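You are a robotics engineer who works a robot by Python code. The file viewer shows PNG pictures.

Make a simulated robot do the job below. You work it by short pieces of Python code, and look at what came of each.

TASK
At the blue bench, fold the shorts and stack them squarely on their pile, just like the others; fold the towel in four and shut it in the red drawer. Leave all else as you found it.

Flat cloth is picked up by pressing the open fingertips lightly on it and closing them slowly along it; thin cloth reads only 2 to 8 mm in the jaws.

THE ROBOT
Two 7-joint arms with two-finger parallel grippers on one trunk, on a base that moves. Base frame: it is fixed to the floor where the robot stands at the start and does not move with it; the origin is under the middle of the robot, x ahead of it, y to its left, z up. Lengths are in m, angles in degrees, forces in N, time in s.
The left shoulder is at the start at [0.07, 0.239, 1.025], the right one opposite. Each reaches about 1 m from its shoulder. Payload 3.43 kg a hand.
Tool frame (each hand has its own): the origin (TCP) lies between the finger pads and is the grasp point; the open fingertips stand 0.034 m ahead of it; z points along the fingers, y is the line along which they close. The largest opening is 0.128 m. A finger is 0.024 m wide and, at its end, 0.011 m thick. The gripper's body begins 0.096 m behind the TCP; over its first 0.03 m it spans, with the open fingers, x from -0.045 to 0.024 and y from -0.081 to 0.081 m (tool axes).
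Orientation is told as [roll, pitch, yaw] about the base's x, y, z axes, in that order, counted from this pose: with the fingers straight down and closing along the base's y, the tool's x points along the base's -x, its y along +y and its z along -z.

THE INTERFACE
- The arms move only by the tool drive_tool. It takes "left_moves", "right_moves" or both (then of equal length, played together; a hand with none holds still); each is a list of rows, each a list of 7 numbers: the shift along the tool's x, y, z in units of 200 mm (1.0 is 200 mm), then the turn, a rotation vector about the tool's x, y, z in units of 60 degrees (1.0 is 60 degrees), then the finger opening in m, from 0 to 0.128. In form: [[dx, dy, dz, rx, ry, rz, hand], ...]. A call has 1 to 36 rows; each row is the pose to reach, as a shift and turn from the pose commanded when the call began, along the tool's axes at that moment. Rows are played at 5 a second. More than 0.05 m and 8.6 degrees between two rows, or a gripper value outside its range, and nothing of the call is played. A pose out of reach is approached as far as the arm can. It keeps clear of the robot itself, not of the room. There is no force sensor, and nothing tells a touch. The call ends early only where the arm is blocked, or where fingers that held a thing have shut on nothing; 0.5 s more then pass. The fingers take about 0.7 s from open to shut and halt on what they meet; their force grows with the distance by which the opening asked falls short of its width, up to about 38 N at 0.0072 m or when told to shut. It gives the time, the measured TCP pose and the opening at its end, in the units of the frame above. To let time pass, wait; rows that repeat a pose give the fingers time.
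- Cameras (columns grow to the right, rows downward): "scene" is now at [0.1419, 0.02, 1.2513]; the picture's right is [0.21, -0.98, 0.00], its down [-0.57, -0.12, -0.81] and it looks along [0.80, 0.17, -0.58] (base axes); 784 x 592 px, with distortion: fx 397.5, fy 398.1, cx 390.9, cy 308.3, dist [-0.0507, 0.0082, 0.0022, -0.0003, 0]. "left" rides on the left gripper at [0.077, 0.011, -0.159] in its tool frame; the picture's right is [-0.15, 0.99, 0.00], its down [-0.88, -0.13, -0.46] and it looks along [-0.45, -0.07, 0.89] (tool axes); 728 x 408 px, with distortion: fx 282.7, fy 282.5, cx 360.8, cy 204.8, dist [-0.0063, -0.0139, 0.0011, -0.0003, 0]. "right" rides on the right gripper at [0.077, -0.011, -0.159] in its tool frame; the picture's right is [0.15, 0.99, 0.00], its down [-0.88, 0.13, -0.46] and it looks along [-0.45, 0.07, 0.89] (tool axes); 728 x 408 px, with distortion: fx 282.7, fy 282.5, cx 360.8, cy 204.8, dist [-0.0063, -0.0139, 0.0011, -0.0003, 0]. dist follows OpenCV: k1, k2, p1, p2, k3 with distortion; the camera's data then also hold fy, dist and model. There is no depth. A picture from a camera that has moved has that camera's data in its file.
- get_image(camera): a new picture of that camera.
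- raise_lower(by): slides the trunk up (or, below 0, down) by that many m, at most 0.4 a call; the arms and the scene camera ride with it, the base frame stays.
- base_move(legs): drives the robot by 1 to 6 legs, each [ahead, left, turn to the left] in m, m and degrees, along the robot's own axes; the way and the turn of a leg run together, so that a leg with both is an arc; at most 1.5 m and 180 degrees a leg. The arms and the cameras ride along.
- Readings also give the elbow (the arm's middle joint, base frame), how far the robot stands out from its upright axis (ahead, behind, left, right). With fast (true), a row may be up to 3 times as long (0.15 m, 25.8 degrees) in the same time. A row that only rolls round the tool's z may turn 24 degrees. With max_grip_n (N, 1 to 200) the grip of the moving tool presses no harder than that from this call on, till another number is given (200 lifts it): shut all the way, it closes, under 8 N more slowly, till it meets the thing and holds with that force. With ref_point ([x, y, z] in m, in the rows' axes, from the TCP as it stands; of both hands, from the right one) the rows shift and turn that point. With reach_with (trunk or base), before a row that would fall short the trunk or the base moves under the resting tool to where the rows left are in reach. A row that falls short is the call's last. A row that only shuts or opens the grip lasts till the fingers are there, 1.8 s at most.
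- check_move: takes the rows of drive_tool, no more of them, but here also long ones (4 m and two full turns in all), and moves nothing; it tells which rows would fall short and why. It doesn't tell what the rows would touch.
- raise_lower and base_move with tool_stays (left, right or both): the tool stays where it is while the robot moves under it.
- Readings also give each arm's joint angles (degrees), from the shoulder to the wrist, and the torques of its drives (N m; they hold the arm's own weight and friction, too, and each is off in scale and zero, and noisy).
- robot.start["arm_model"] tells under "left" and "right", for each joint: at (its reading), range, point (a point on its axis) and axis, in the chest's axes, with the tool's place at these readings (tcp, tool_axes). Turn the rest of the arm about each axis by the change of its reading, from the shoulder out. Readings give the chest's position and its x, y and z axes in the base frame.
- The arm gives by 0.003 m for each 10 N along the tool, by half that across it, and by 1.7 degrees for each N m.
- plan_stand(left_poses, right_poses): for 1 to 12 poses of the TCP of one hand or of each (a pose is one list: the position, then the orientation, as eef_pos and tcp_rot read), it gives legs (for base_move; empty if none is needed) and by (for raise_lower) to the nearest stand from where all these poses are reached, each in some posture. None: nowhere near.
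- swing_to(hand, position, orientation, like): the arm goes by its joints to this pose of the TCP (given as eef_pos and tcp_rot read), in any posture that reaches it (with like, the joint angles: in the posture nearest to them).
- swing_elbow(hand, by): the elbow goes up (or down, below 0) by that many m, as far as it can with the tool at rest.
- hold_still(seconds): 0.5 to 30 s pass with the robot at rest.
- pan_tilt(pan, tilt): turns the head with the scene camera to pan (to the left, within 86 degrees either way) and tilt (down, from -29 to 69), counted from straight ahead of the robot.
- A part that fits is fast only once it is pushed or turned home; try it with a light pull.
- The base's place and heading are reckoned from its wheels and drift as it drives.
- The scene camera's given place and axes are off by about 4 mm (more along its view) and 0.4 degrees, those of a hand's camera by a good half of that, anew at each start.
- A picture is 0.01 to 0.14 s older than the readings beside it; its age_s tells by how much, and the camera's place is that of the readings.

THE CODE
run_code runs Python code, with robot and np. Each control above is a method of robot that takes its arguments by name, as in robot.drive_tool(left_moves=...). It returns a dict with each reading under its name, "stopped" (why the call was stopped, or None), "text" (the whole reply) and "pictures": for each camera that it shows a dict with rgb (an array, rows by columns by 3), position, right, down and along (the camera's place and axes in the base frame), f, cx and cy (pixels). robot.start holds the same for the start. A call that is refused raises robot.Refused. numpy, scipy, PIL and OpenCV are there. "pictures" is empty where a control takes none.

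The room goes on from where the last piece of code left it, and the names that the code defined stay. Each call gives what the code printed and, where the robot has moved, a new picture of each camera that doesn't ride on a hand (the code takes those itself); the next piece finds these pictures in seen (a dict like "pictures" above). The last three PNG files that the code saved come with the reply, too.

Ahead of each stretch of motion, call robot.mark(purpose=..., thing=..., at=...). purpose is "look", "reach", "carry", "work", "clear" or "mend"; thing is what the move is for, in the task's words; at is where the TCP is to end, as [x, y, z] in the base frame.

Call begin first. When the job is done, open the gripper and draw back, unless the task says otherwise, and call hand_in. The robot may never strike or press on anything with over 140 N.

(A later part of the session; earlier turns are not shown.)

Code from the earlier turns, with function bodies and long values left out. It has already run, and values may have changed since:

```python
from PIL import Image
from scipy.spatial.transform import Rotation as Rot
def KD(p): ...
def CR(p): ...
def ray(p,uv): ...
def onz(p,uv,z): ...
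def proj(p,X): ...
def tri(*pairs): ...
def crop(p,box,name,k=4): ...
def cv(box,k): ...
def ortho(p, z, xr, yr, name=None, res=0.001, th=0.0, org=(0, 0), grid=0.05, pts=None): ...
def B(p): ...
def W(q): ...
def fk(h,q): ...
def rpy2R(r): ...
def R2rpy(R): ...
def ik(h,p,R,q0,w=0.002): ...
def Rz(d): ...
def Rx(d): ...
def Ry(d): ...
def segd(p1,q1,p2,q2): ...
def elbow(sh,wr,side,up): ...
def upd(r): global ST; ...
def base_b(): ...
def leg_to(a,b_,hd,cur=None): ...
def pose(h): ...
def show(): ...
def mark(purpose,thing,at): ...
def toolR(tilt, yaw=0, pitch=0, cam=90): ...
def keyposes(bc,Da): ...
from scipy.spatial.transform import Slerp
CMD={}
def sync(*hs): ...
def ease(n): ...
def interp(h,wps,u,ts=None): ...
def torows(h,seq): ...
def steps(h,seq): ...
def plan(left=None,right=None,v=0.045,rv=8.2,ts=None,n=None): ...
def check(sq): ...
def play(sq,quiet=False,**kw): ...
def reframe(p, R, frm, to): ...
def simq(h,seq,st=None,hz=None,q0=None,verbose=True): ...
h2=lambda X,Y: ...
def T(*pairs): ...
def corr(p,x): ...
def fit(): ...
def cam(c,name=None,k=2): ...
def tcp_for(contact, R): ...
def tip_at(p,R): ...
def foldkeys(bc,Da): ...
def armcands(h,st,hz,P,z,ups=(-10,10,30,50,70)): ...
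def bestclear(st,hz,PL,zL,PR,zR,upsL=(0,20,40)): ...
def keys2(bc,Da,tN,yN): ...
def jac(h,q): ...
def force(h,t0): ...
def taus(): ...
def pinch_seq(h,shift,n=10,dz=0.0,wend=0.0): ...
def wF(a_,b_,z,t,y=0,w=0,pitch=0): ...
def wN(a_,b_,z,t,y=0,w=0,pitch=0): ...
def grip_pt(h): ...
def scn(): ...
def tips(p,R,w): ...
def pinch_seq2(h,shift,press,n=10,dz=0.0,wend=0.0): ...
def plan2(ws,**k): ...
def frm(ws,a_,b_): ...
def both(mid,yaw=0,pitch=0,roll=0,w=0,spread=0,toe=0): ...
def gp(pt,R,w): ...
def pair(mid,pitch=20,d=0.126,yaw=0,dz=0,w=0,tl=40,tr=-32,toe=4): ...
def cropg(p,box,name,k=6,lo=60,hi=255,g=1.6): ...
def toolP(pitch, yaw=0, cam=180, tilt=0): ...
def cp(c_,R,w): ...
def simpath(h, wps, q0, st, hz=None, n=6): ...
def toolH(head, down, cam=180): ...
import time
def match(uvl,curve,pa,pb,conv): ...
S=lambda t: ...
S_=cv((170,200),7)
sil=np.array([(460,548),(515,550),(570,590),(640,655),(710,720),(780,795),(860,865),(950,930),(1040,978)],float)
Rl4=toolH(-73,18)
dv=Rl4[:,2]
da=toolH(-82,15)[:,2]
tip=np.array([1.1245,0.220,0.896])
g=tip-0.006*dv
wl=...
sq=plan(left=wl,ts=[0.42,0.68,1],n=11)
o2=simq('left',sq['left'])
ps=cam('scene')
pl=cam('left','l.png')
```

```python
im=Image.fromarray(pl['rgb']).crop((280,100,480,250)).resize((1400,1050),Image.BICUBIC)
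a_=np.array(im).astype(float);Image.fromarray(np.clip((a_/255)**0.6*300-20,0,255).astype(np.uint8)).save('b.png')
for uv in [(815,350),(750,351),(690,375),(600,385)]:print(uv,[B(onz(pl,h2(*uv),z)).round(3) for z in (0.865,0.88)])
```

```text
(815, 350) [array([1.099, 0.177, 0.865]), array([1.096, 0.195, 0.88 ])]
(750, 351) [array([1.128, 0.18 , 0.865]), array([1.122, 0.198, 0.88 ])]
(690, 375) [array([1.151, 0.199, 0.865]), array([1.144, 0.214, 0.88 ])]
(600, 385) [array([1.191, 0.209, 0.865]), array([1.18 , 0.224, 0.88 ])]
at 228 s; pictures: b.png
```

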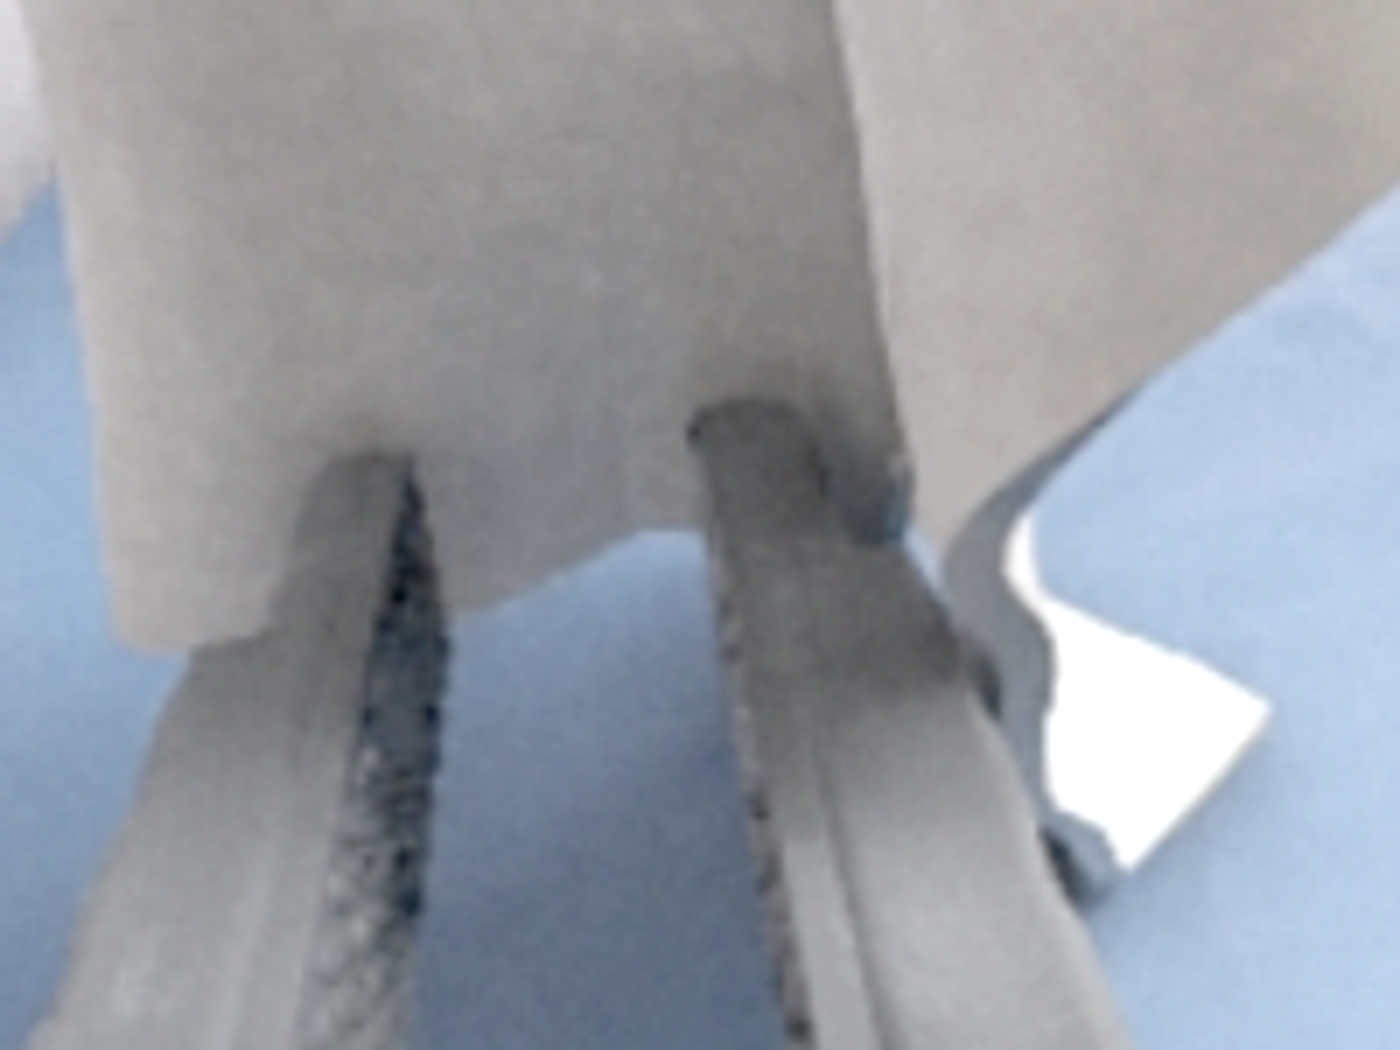

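```python
yl=Rl4[:,1]*np.sign(Rl4[0,1]);p0=CMD['left'][0]
wl=[(p0-0.014*dv-0.002*yl,Rl4,0.034),(p0-0.02*dv-0.016*yl,Rl4,0.056)]
mark('mend','towel',wl[-1][0])
play(plan(left=wl,ts=[0.45,1],n=6))
time.sleep(1)
ps=cam('scene');pl=cam('left','l.png')
im=Image.fromarray(pl['rgb']).crop((280,100,480,250)).resize((1400,1050),Image.BICUBIC)
a_=np.array(im).astype(float);Image.fromarray(np.clip((a_/255)**0.6*300-20,0,255).astype(np.uint8)).save('b.png')
```

```text
t 229.6 stopped None base [ 0.3798 -0.0195  0.6   ] chest z 1.2845
left [1.0949 0.2639 0.9128] rpy [  0.8  71.9 107.7] w 0.0557 elbow [0.702 0.501 1.083] 
   q [49.1, 44.0, -58.7, 59.3, 141.8, -60.9, 84.1] tau [23.96, 10.66, 8.41, 4.43, 1.01, -0.18, -0.1]
right [1.067  0.2138 1.3588] rpy [-20.3  27.9 139.8] w 0.0039 elbow [ 0.804 -0.085  1.46 ] 
   q [115.6, -18.9, -81.9, 48.9, -103.8, 94.0, 102.4] tau [24.31, 10.82, 7.14, -0.59, -0.38, -0.55, 0.17]
err left [ 0.0007 -0.0006  0.0001]
at 230 s; pictures: scene, l.png, b.png
```

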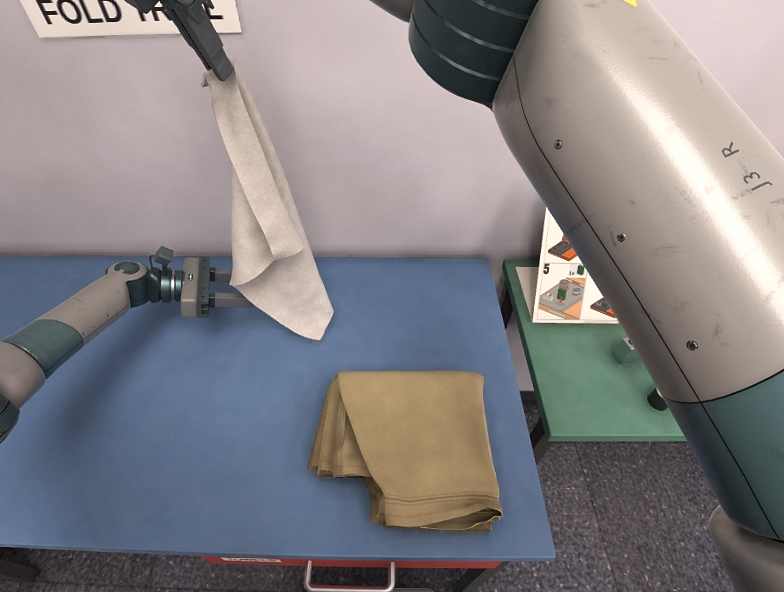

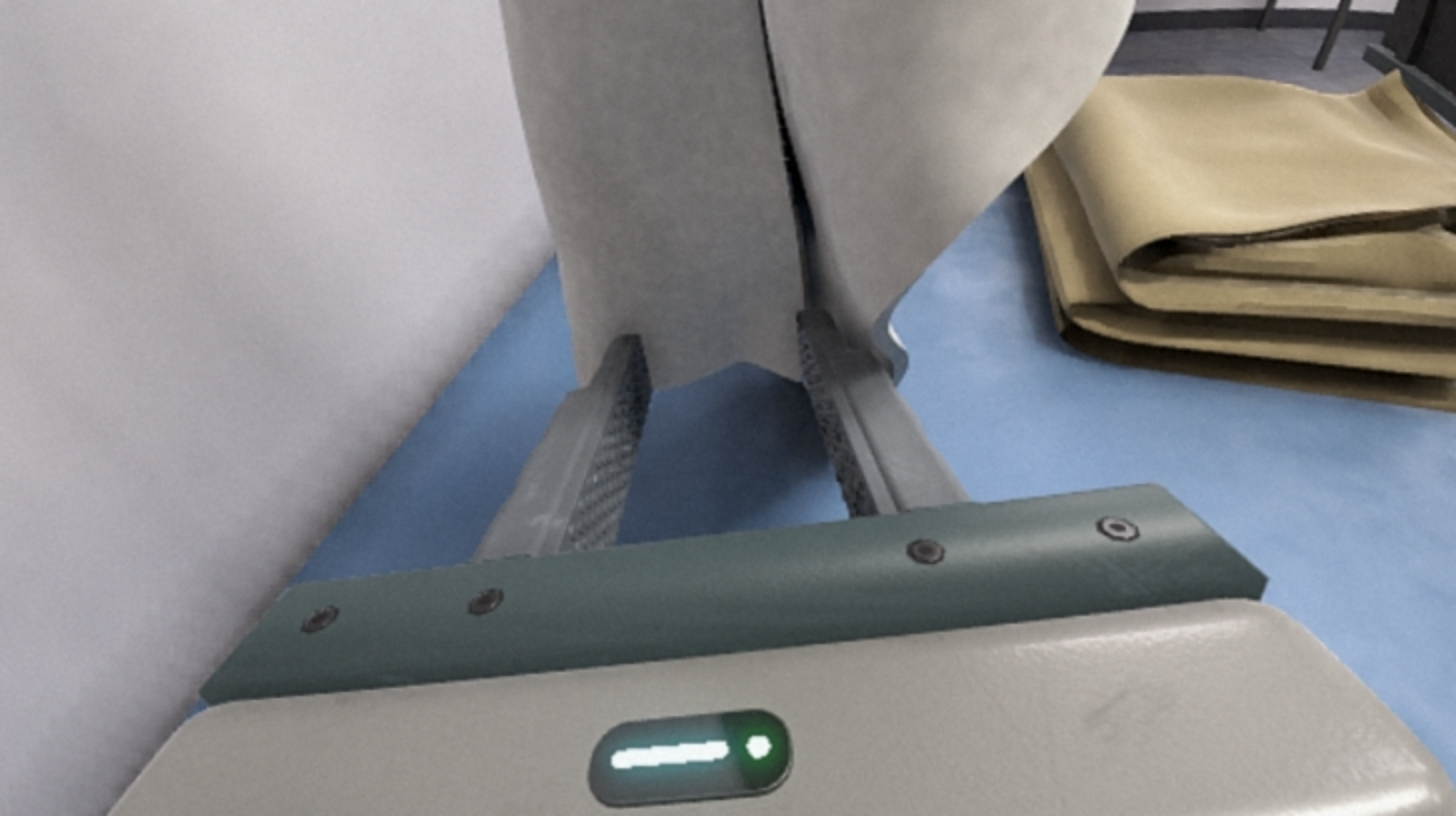

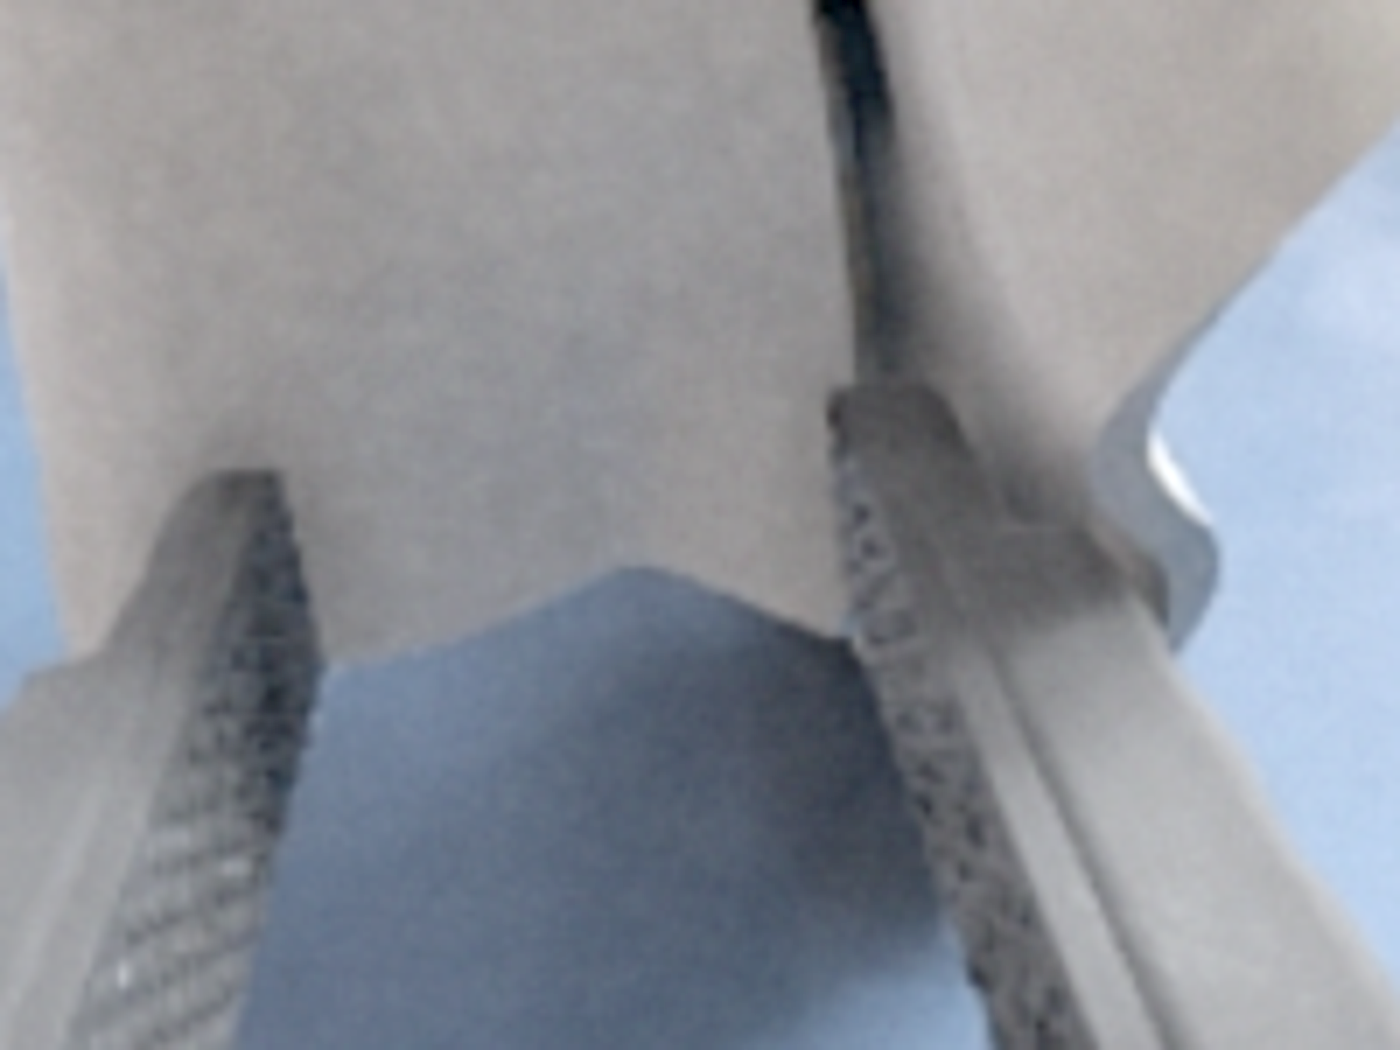

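```python
for uv,z in [((803,382),0.879),((770,372),0.878),((740,361),0.877),((700,377),0.874),((660,390),0.872),((585,388),0.866)]:print(uv,B(onz(pl,h2(*uv),z)).round(3),B(onz(pl,h2(*uv),z+0.01)).round(3))
p,R_=pose('left')[:2]
for s in(-1,1):print('tip inner',(p+0.034*R_[:,2]+s*yl*0.028).round(3))
S_=cv((170,200),7);crop(ps,(170,200,370,370),'a.png',7)
pr=cam('right');crop(pr,(300,110,500,260),'c.png',6)
```

```text
(803, 382) [1.078 0.219 0.879] [1.076 0.23  0.889]
(770, 372) [1.093 0.214 0.878] [1.09  0.225 0.888]
(740, 361) [1.108 0.207 0.877] [1.104 0.218 0.887]
(700, 377) [1.124 0.216 0.874] [1.119 0.226 0.884]
(660, 390) [1.14  0.223 0.872] [1.135 0.233 0.882]
(585, 388) [1.18  0.22  0.866] [1.173 0.23  0.876]
tip inner [1.077 0.225 0.902]
tip inner [1.131 0.241 0.902]
at 230 s; pictures: a.png, c.png
```

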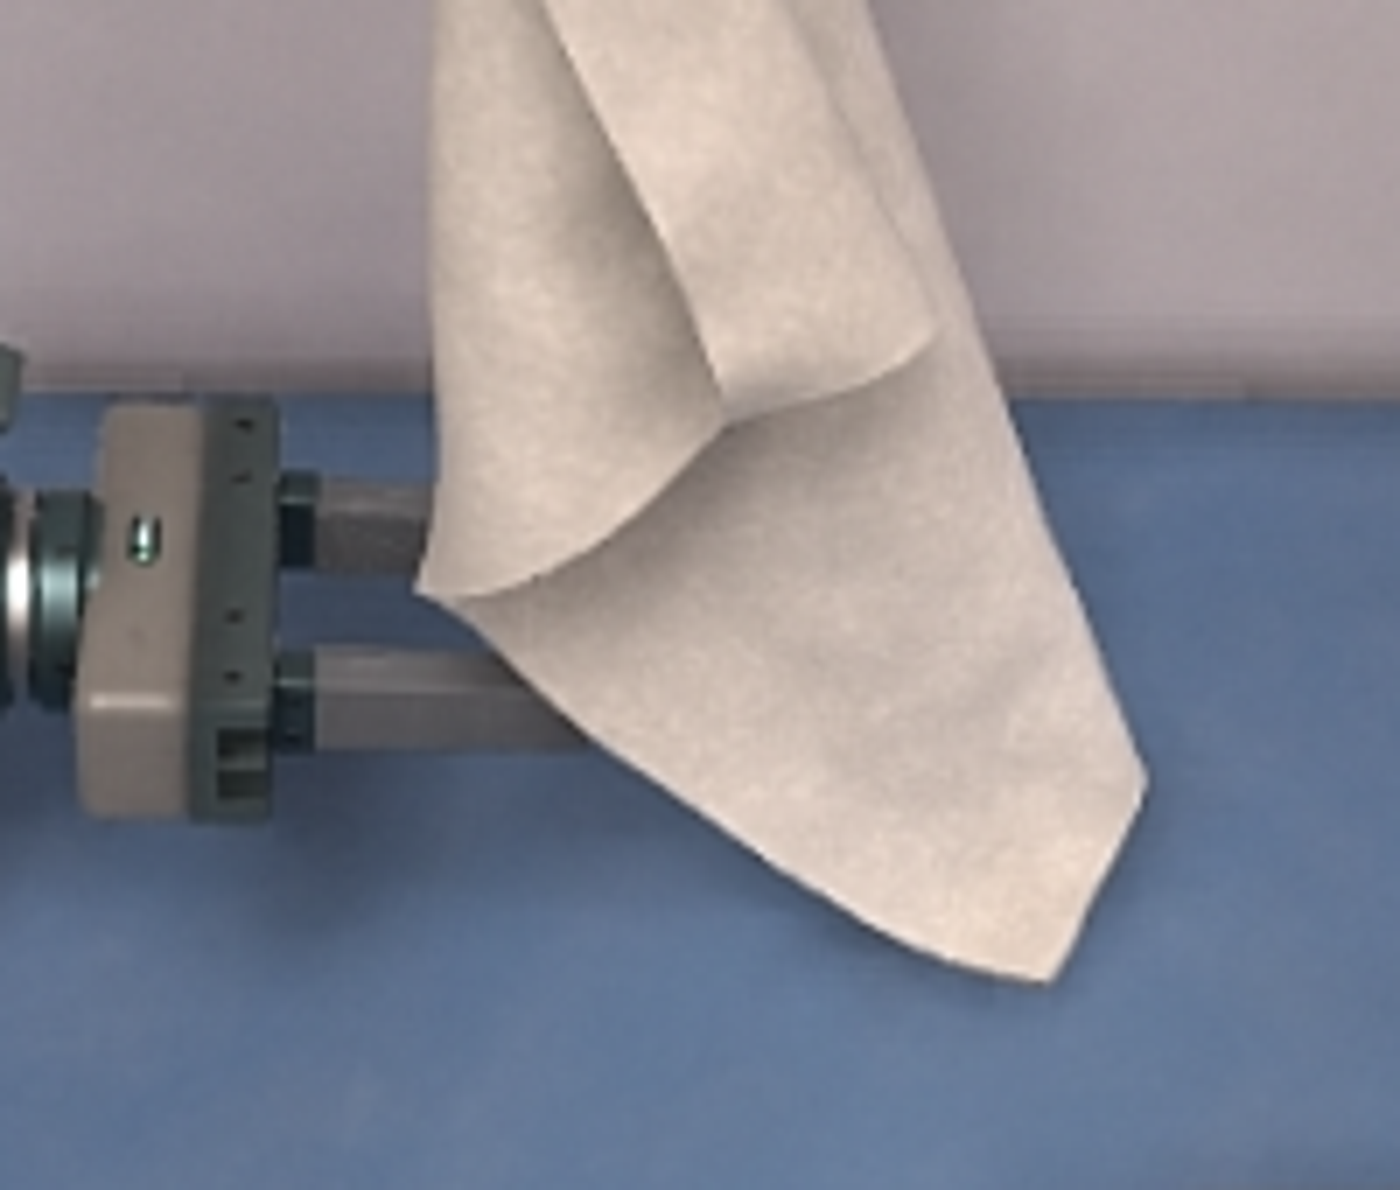

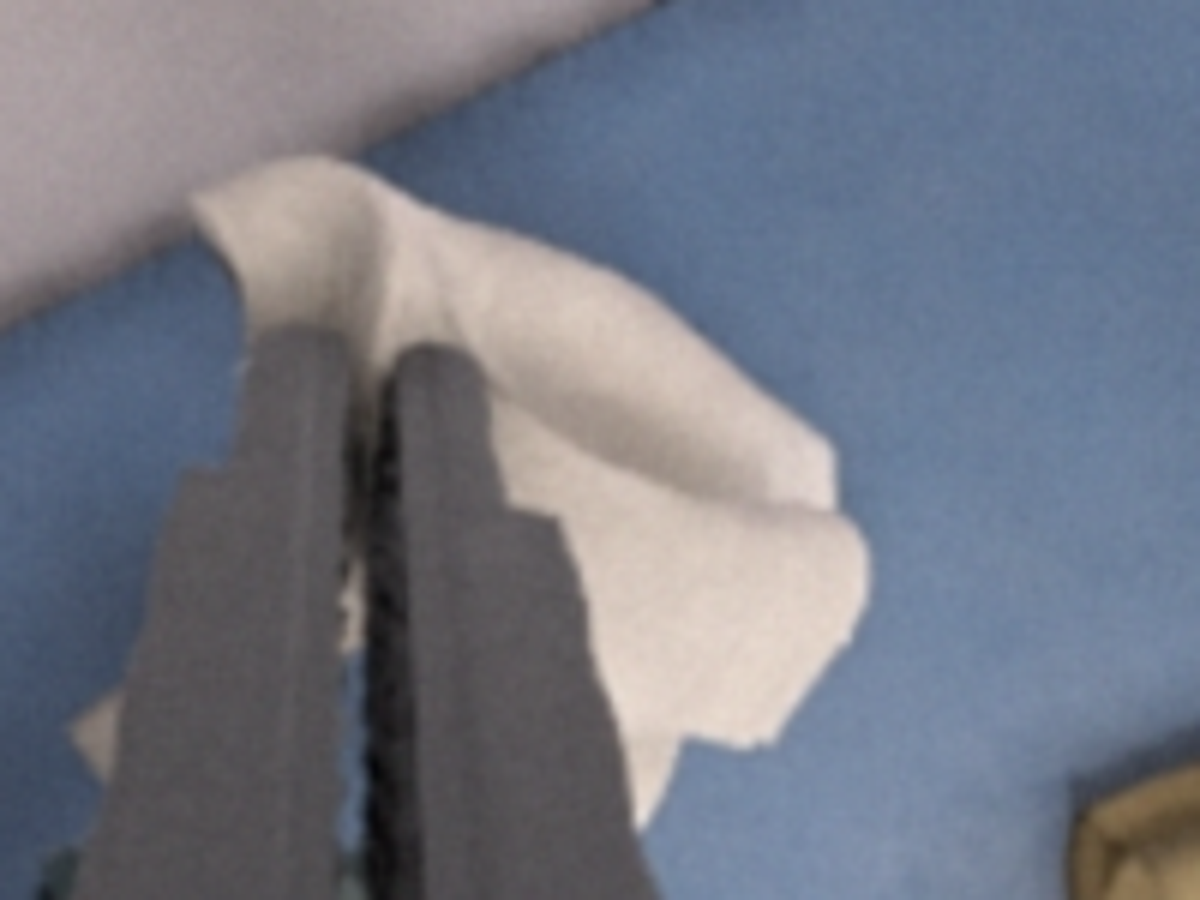

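```python
p0=CMD['left'][0]
wl=[(p0-0.026*toolH(-78,10)[:,2],Rl4,0.056)]
mark('mend','towel',wl[-1][0])
play(plan(left=wl,n=4))
time.sleep(1)
ps=cam('scene');pl=cam('left','l.png')
im=Image.fromarray(pl['rgb']).crop((280,100,480,250)).resize((1400,1050),Image.BICUBIC)
a_=np.array(im).astype(float);Image.fromarray(np.clip((a_/255)**0.6*300-20,0,255).astype(np.uint8)).save('b.png')
```

```text
t 231.6 stopped None base [ 0.3798 -0.0195  0.6   ] chest z 1.2845
left [1.0896 0.2887 0.917 ] rpy [  0.9  71.9 107.8] w 0.0557 elbow [0.695 0.51  1.087] 
   q [48.9, 45.4, -57.6, 58.1, 142.2, -63.6, 83.4] tau [24.72, 11.38, 8.54, 3.58, 0.97, -0.2, -0.03]
right [1.067  0.2138 1.3587] rpy [-20.3  27.9 139.8] w 0.0039 elbow [ 0.804 -0.085  1.46 ] 
   q [115.6, -18.9, -81.9, 49.0, -103.8, 94.0, 102.4] tau [24.57, 10.69, 7.21, -0.33, -0.44, -0.6, 0.15]
err left [ 0.0007 -0.0008 -0.0002]
at 232 s; pictures: scene, l.png, b.png
```

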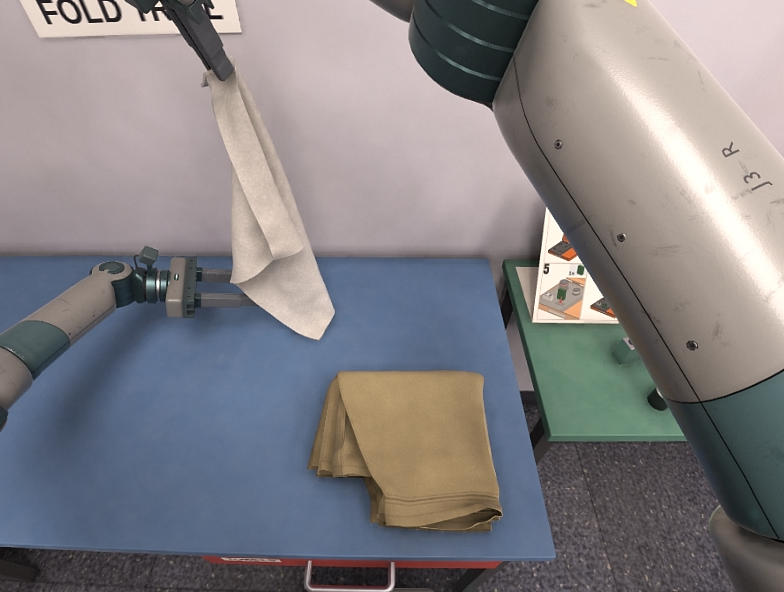

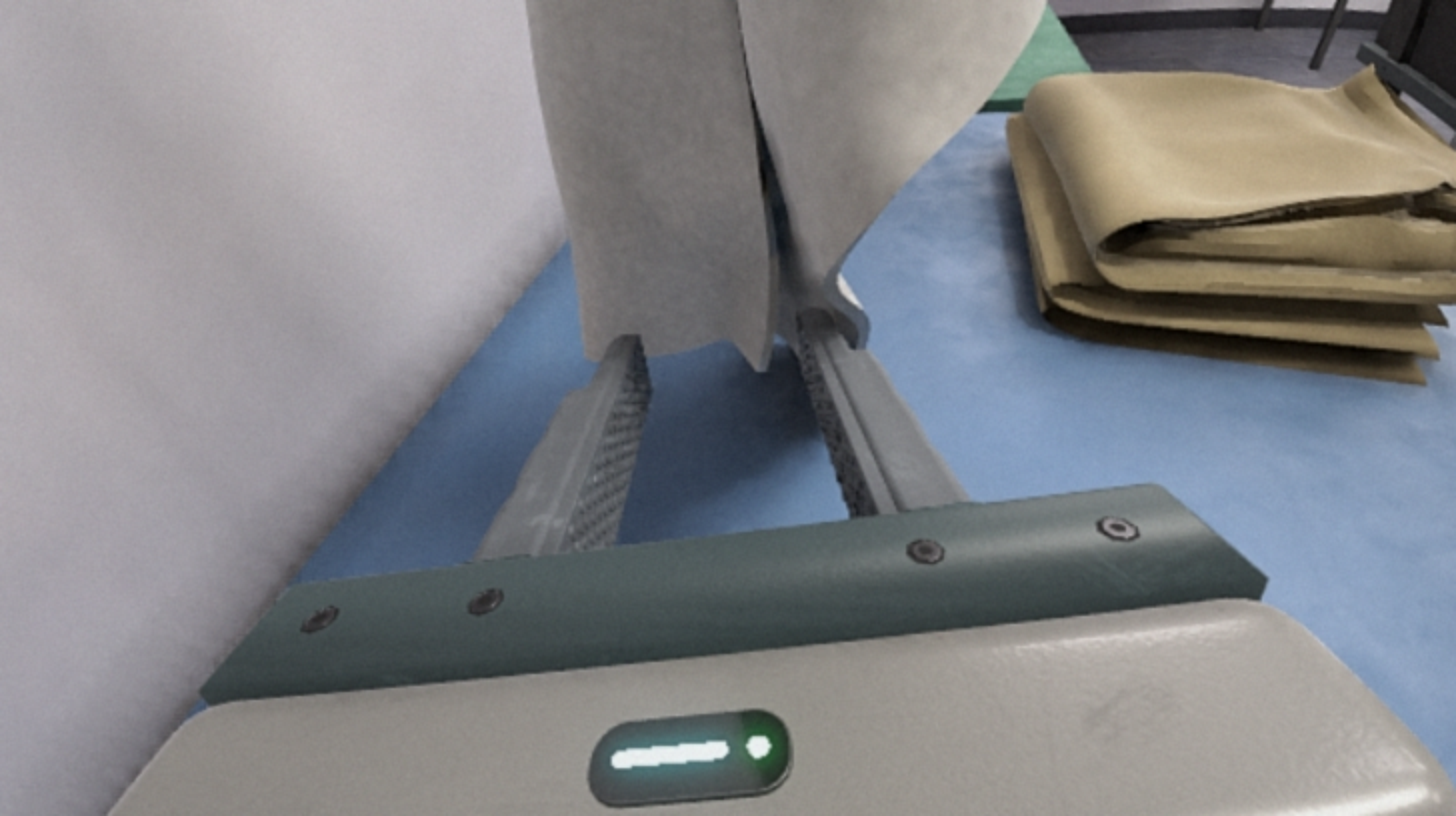

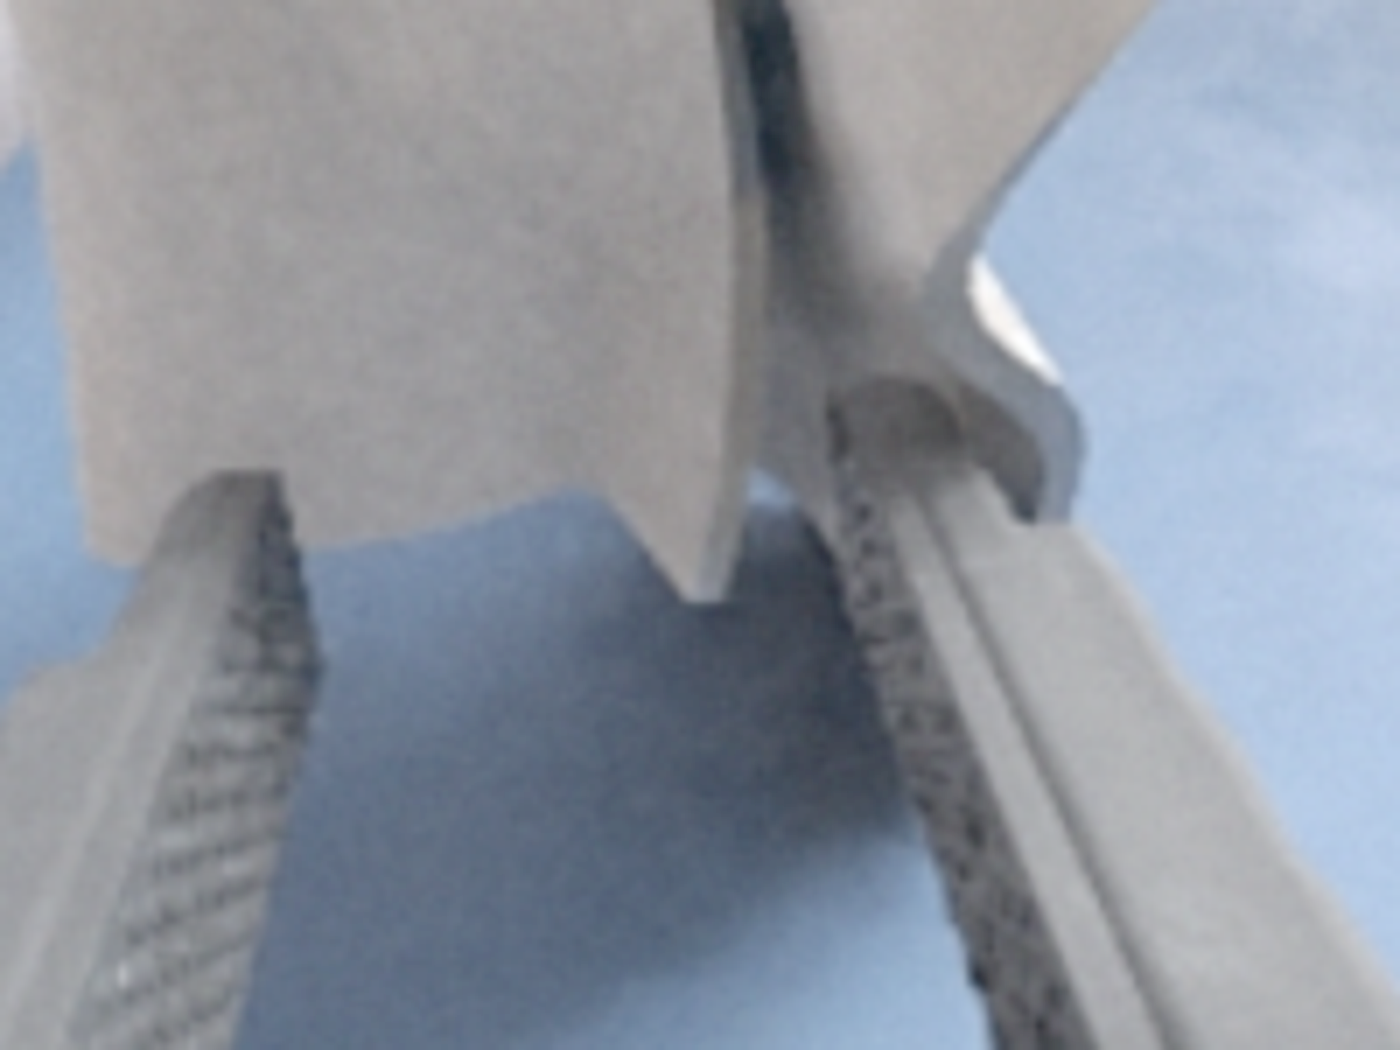

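```python
for uv,z in [((762,371),0.879),((730,341),0.877),((690,350),0.874),((645,356),0.872),((592,361),0.866),((772,280),0.91),((770,230),0.93)]:print(uv,B(onz(pl,h2(*uv),z)).round(3),B(onz(pl,h2(*uv),z+0.01)).round(3))
p,R_=pose('left')[:2]
for s in(-1,1):print('tip inner',(p+0.034*R_[:,2]+s*yl*0.028).round(3))
```

```text
(762, 371) [1.092 0.234 0.879] [1.089 0.245 0.889]
(730, 341) [1.112 0.213 0.877] [1.108 0.225 0.887]
(690, 350) [1.131 0.217 0.874] [1.126 0.229 0.884]
(645, 356) [1.153 0.221 0.872] [1.146 0.233 0.882]
(592, 361) [1.183 0.221 0.866] [1.175 0.232 0.876]
(772, 280) [1.09  0.212 0.91 ] [1.086 0.227 0.92 ]
(770, 230) [1.09  0.207 0.93 ] [1.086 0.225 0.94 ]
tip inner [1.072 0.25  0.906]
tip inner [1.126 0.266 0.906]
at 232 s; pictures: none, as the robot has not moved
```

```python
Rl5=toolH(-68,18)
def near_tip(pt,R_,w):
    y=R_[:,1]*np.sign(R_[0,1]);return (np.array(pt)+y*w/2-0.034*R_[:,2],R_,w)
wl=[near_tip([1.079,0.222,0.896],toolH(-71,18),0.042),near_tip([1.092,0.199,0.893],Rl5,0.028)]
mark('reach','towel',wl[-1][0])
play(plan(left=wl,ts=[0.55,1],n=7))
ps=cam('scene');pl=cam('left','l.png')
im=Image.fromarray(pl['rgb']).crop((280,100,480,250)).resize((1400,1050),Image.BICUBIC)
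a_=np.array(im).astype(float);Image.fromarray(np.clip((a_/255)**0.6*300-20,0,255).astype(np.uint8)).save('b.png')
```

```text
t 234.0 stopped None base [ 0.3798 -0.0195  0.6   ] chest z 1.2844
left [1.0934 0.2331 0.9038] rpy [  0.   72.  111.8] w 0.0267 elbow [0.687 0.506 1.074] 
   q [46.4, 45.0, -59.5, 67.8, 141.3, -49.1, 87.2] tau [23.33, 10.11, 9.07, 4.05, 0.87, -0.06, -0.01]
right [1.0671 0.2137 1.3587] rpy [-20.3  27.9 139.8] w 0.0039 elbow [ 0.803 -0.085  1.46 ] 
   q [115.7, -18.9, -81.9, 48.9, -103.8, 94.0, 102.4] tau [24.99, 10.56, 7.24, -0.53, -0.42, -0.56, 0.11]
err left [ 0.0005 -0.0011  0.0003]
at 235 s; pictures: scene, l.png, b.png
```

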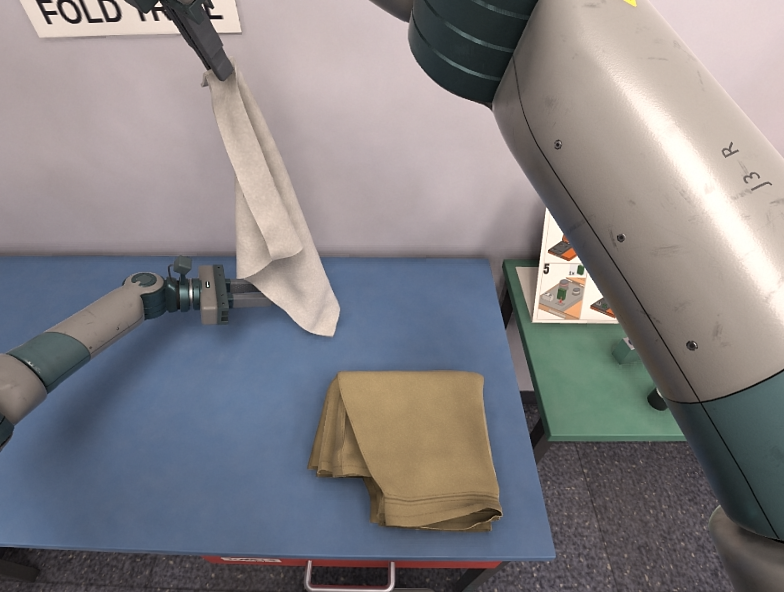

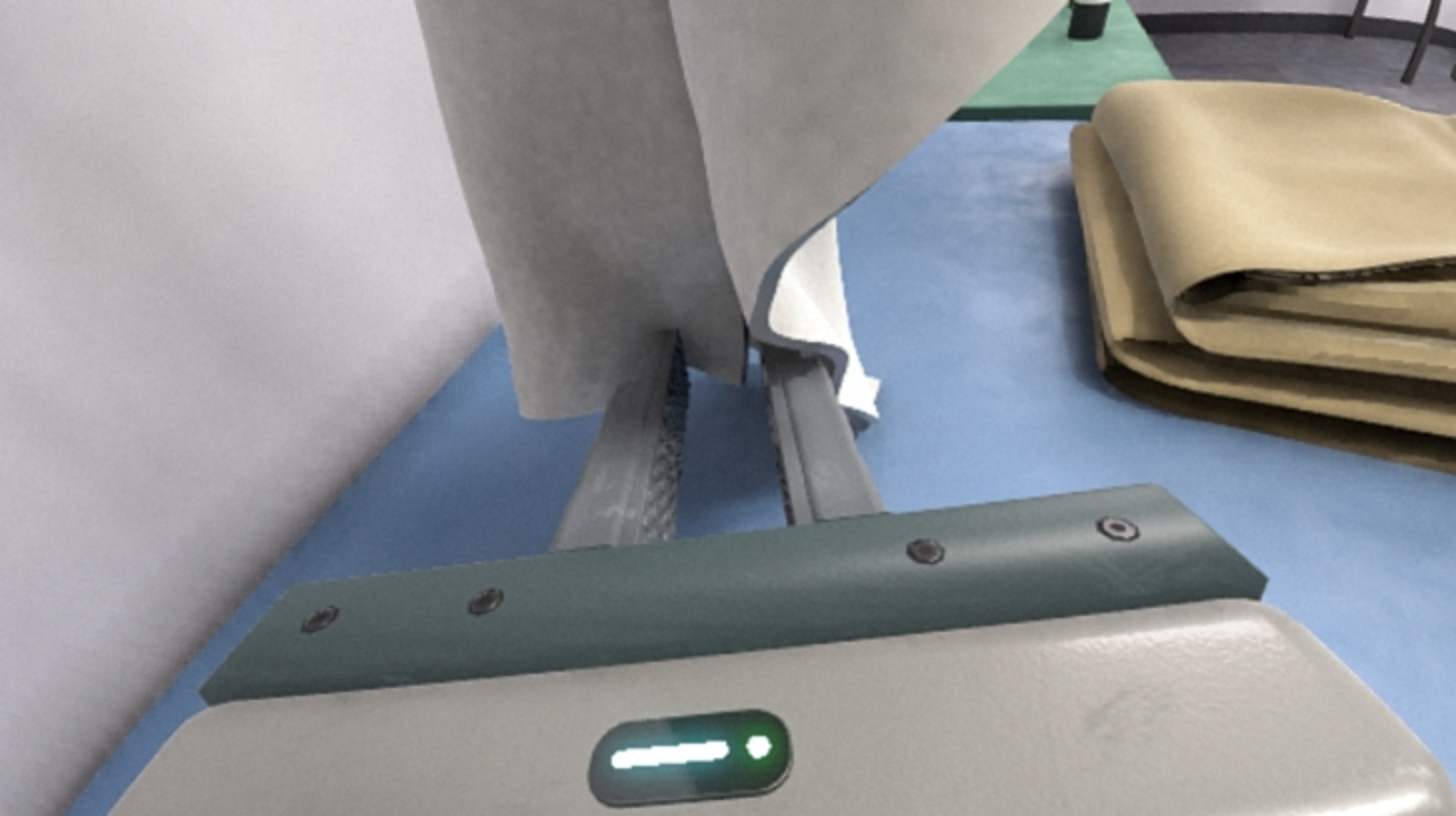

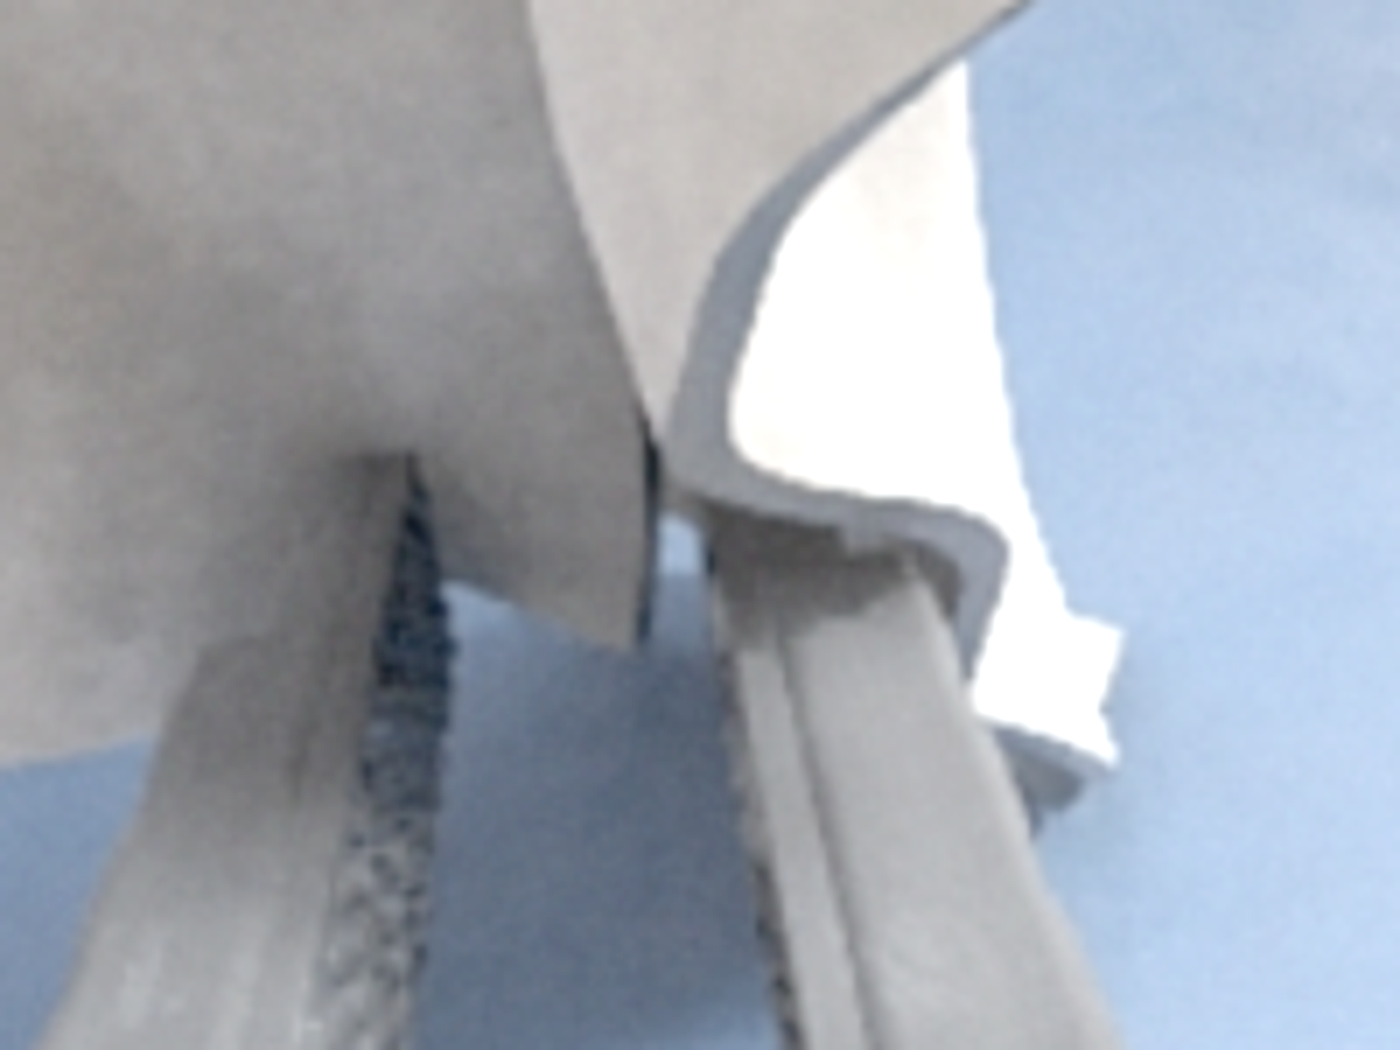

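```python
for uv,z in [((742,384),0.879),((692,372),0.878),((600,412),0.872),((525,417),0.866)]:print(uv,B(onz(pl,h2(*uv),z)).round(3),B(onz(pl,h2(*uv),z+0.01)).round(3))
for hd,dn in ((-40,18),(-40,28),(-45,25),(-35,30)):
    Rl6=toolH(hd,dn)
    wl=[near_tip([1.093,0.199,0.893],Rl6,0.03),near_tip([1.108,0.187,0.891],Rl6,0.028)]
    sq=plan(left=wl,ts=[0.65,1],n=10);print(hd,dn);o=simq('left',sq['left'])
```

```text
(742, 384) [1.101 0.203 0.879] [1.096 0.213 0.889]
(692, 372) [1.124 0.199 0.878] [1.118 0.209 0.888]
(600, 412) [1.156 0.222 0.872] [1.148 0.231 0.882]
(525, 417) [1.193 0.227 0.866] [1.183 0.234 0.876]
-40 18
2 [ 42.  49. -59.  77. 141. -35.  91.] 0.0 [0.66 0.52 1.07]
5 [ 44.  54. -71.  93. 141.  -2. 101.] 0.0 [0.64 0.55 1.09]
8 [ 46.  52. -73.  91. 141.  -1. 101.] 0.0 [0.65 0.54 1.09]
9 [ 46.  52. -73.  91. 141.  -1. 102.] 0.0 [0.66 0.54 1.09]
-40 28
2 [ 46.  50. -64.  79. 138. -33.  97.] 0.0 [0.66 0.53 1.09]
5 [  73.   54. -109.   96.  142.    6.  116.] 0.0 [0.7  0.55 1.2 ]
8 [  74.   52. -110.   94.  143.    7.  117.] 0.0 [0.72 0.54 1.2 ]
9 [  74.   51. -110.   94.  143.    7.  117.] 0.0 [0.72 0.54 1.2 ]
-45 25
2 [ 45.  49. -62.  76. 139. -36.  94.] 0.0 [0.67 0.52 1.08]
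5 [ 58.  55. -87.  91. 132.  -6. 115.] 0.0 [0.67 0.55 1.14]
8 [ 60.  53. -89.  90. 133.  -5. 116.] 0.0 [0.69 0.54 1.14]
9 [ 60.  53. -89.  89. 133.  -6. 117.] 0.0 [0.69 0.54 1.14]
-35 30
2 [ 46.  51. -65.  80. 137. -30. 100.] 0.0 [0.66 0.53 1.09]
5 [  81.   52. -119.   99.  153.   15.  112.] 0.0 [0.72 0.54 1.22]
8 [  81.   50. -120.   98.  155.   16.  113.] 0.0 [0.73 0.53 1.22]
9 [  81.   49. -120.   97.  155.   16.  113.] 0.0 [0.73 0.53 1.22]
at 235 s; pictures: none, as the robot has not moved
```

```python
Rl6=toolH(-37,17)
wl=[near_tip([1.094,0.197,0.892],toolH(-41,17),0.032),near_tip([1.112,0.183,0.891],Rl6,0.028)]
sq=plan(left=wl,ts=[0.6,1],n=10);o=simq('left',sq['left']);print(steps('left',sq['left']))
mark('reach','towel',wl[-1][0])
play(sq)
ps=cam('scene');pl=cam('left','l.png')
im=Image.fromarray(pl['rgb']).crop((280,100,480,250)).resize((1400,1050),Image.BICUBIC)
a_=np.array(im).astype(float);Image.fromarray(np.clip((a_/255)**0.6*300-20,0,255).astype(np.uint8)).save('b.png')
```

```text
2 [ 42.  48. -59.  77. 141. -34.  91.] 0.0 [0.66 0.52 1.07]
5 [ 41.  53. -67.  92. 141.  -4.  99.] 0.0 [0.64 0.54 1.08]
8 [ 45.  51. -73.  92. 142.   3. 100.] 0.0 [0.65 0.54 1.09]
9 [ 45.  51. -74.  92. 143.   4. 100.] 0.0 [0.66 0.53 1.09]
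(np.float64(0.007131985892888254), np.float64(6.432897246260506))
t 237.2 stopped None base [ 0.3798 -0.0195  0.6   ] chest z 1.2845
left [1.0947 0.2135 0.9011] rpy [  0.7  73.  143.4] w 0.0267 elbow [0.66  0.54  1.093] 
   q [47.0, 51.8, -75.9, 93.8, 138.4, 5.2, 105.3] tau [20.77, 9.18, 9.62, 4.21, -0.04, 0.24, -0.03]
right [1.067  0.2136 1.3587] rpy [-20.3  27.9 139.8] w 0.0039 elbow [ 0.803 -0.085  1.46 ] 
   q [115.6, -19.0, -81.9, 48.8, -103.8, 94.0, 102.3] tau [25.38, 10.03, 7.29, -0.54, -0.39, -0.59, 0.13]
err left [ 0.0003 -0.0003  0.0002]
at 238 s; pictures: scene, l.png, b.png
```

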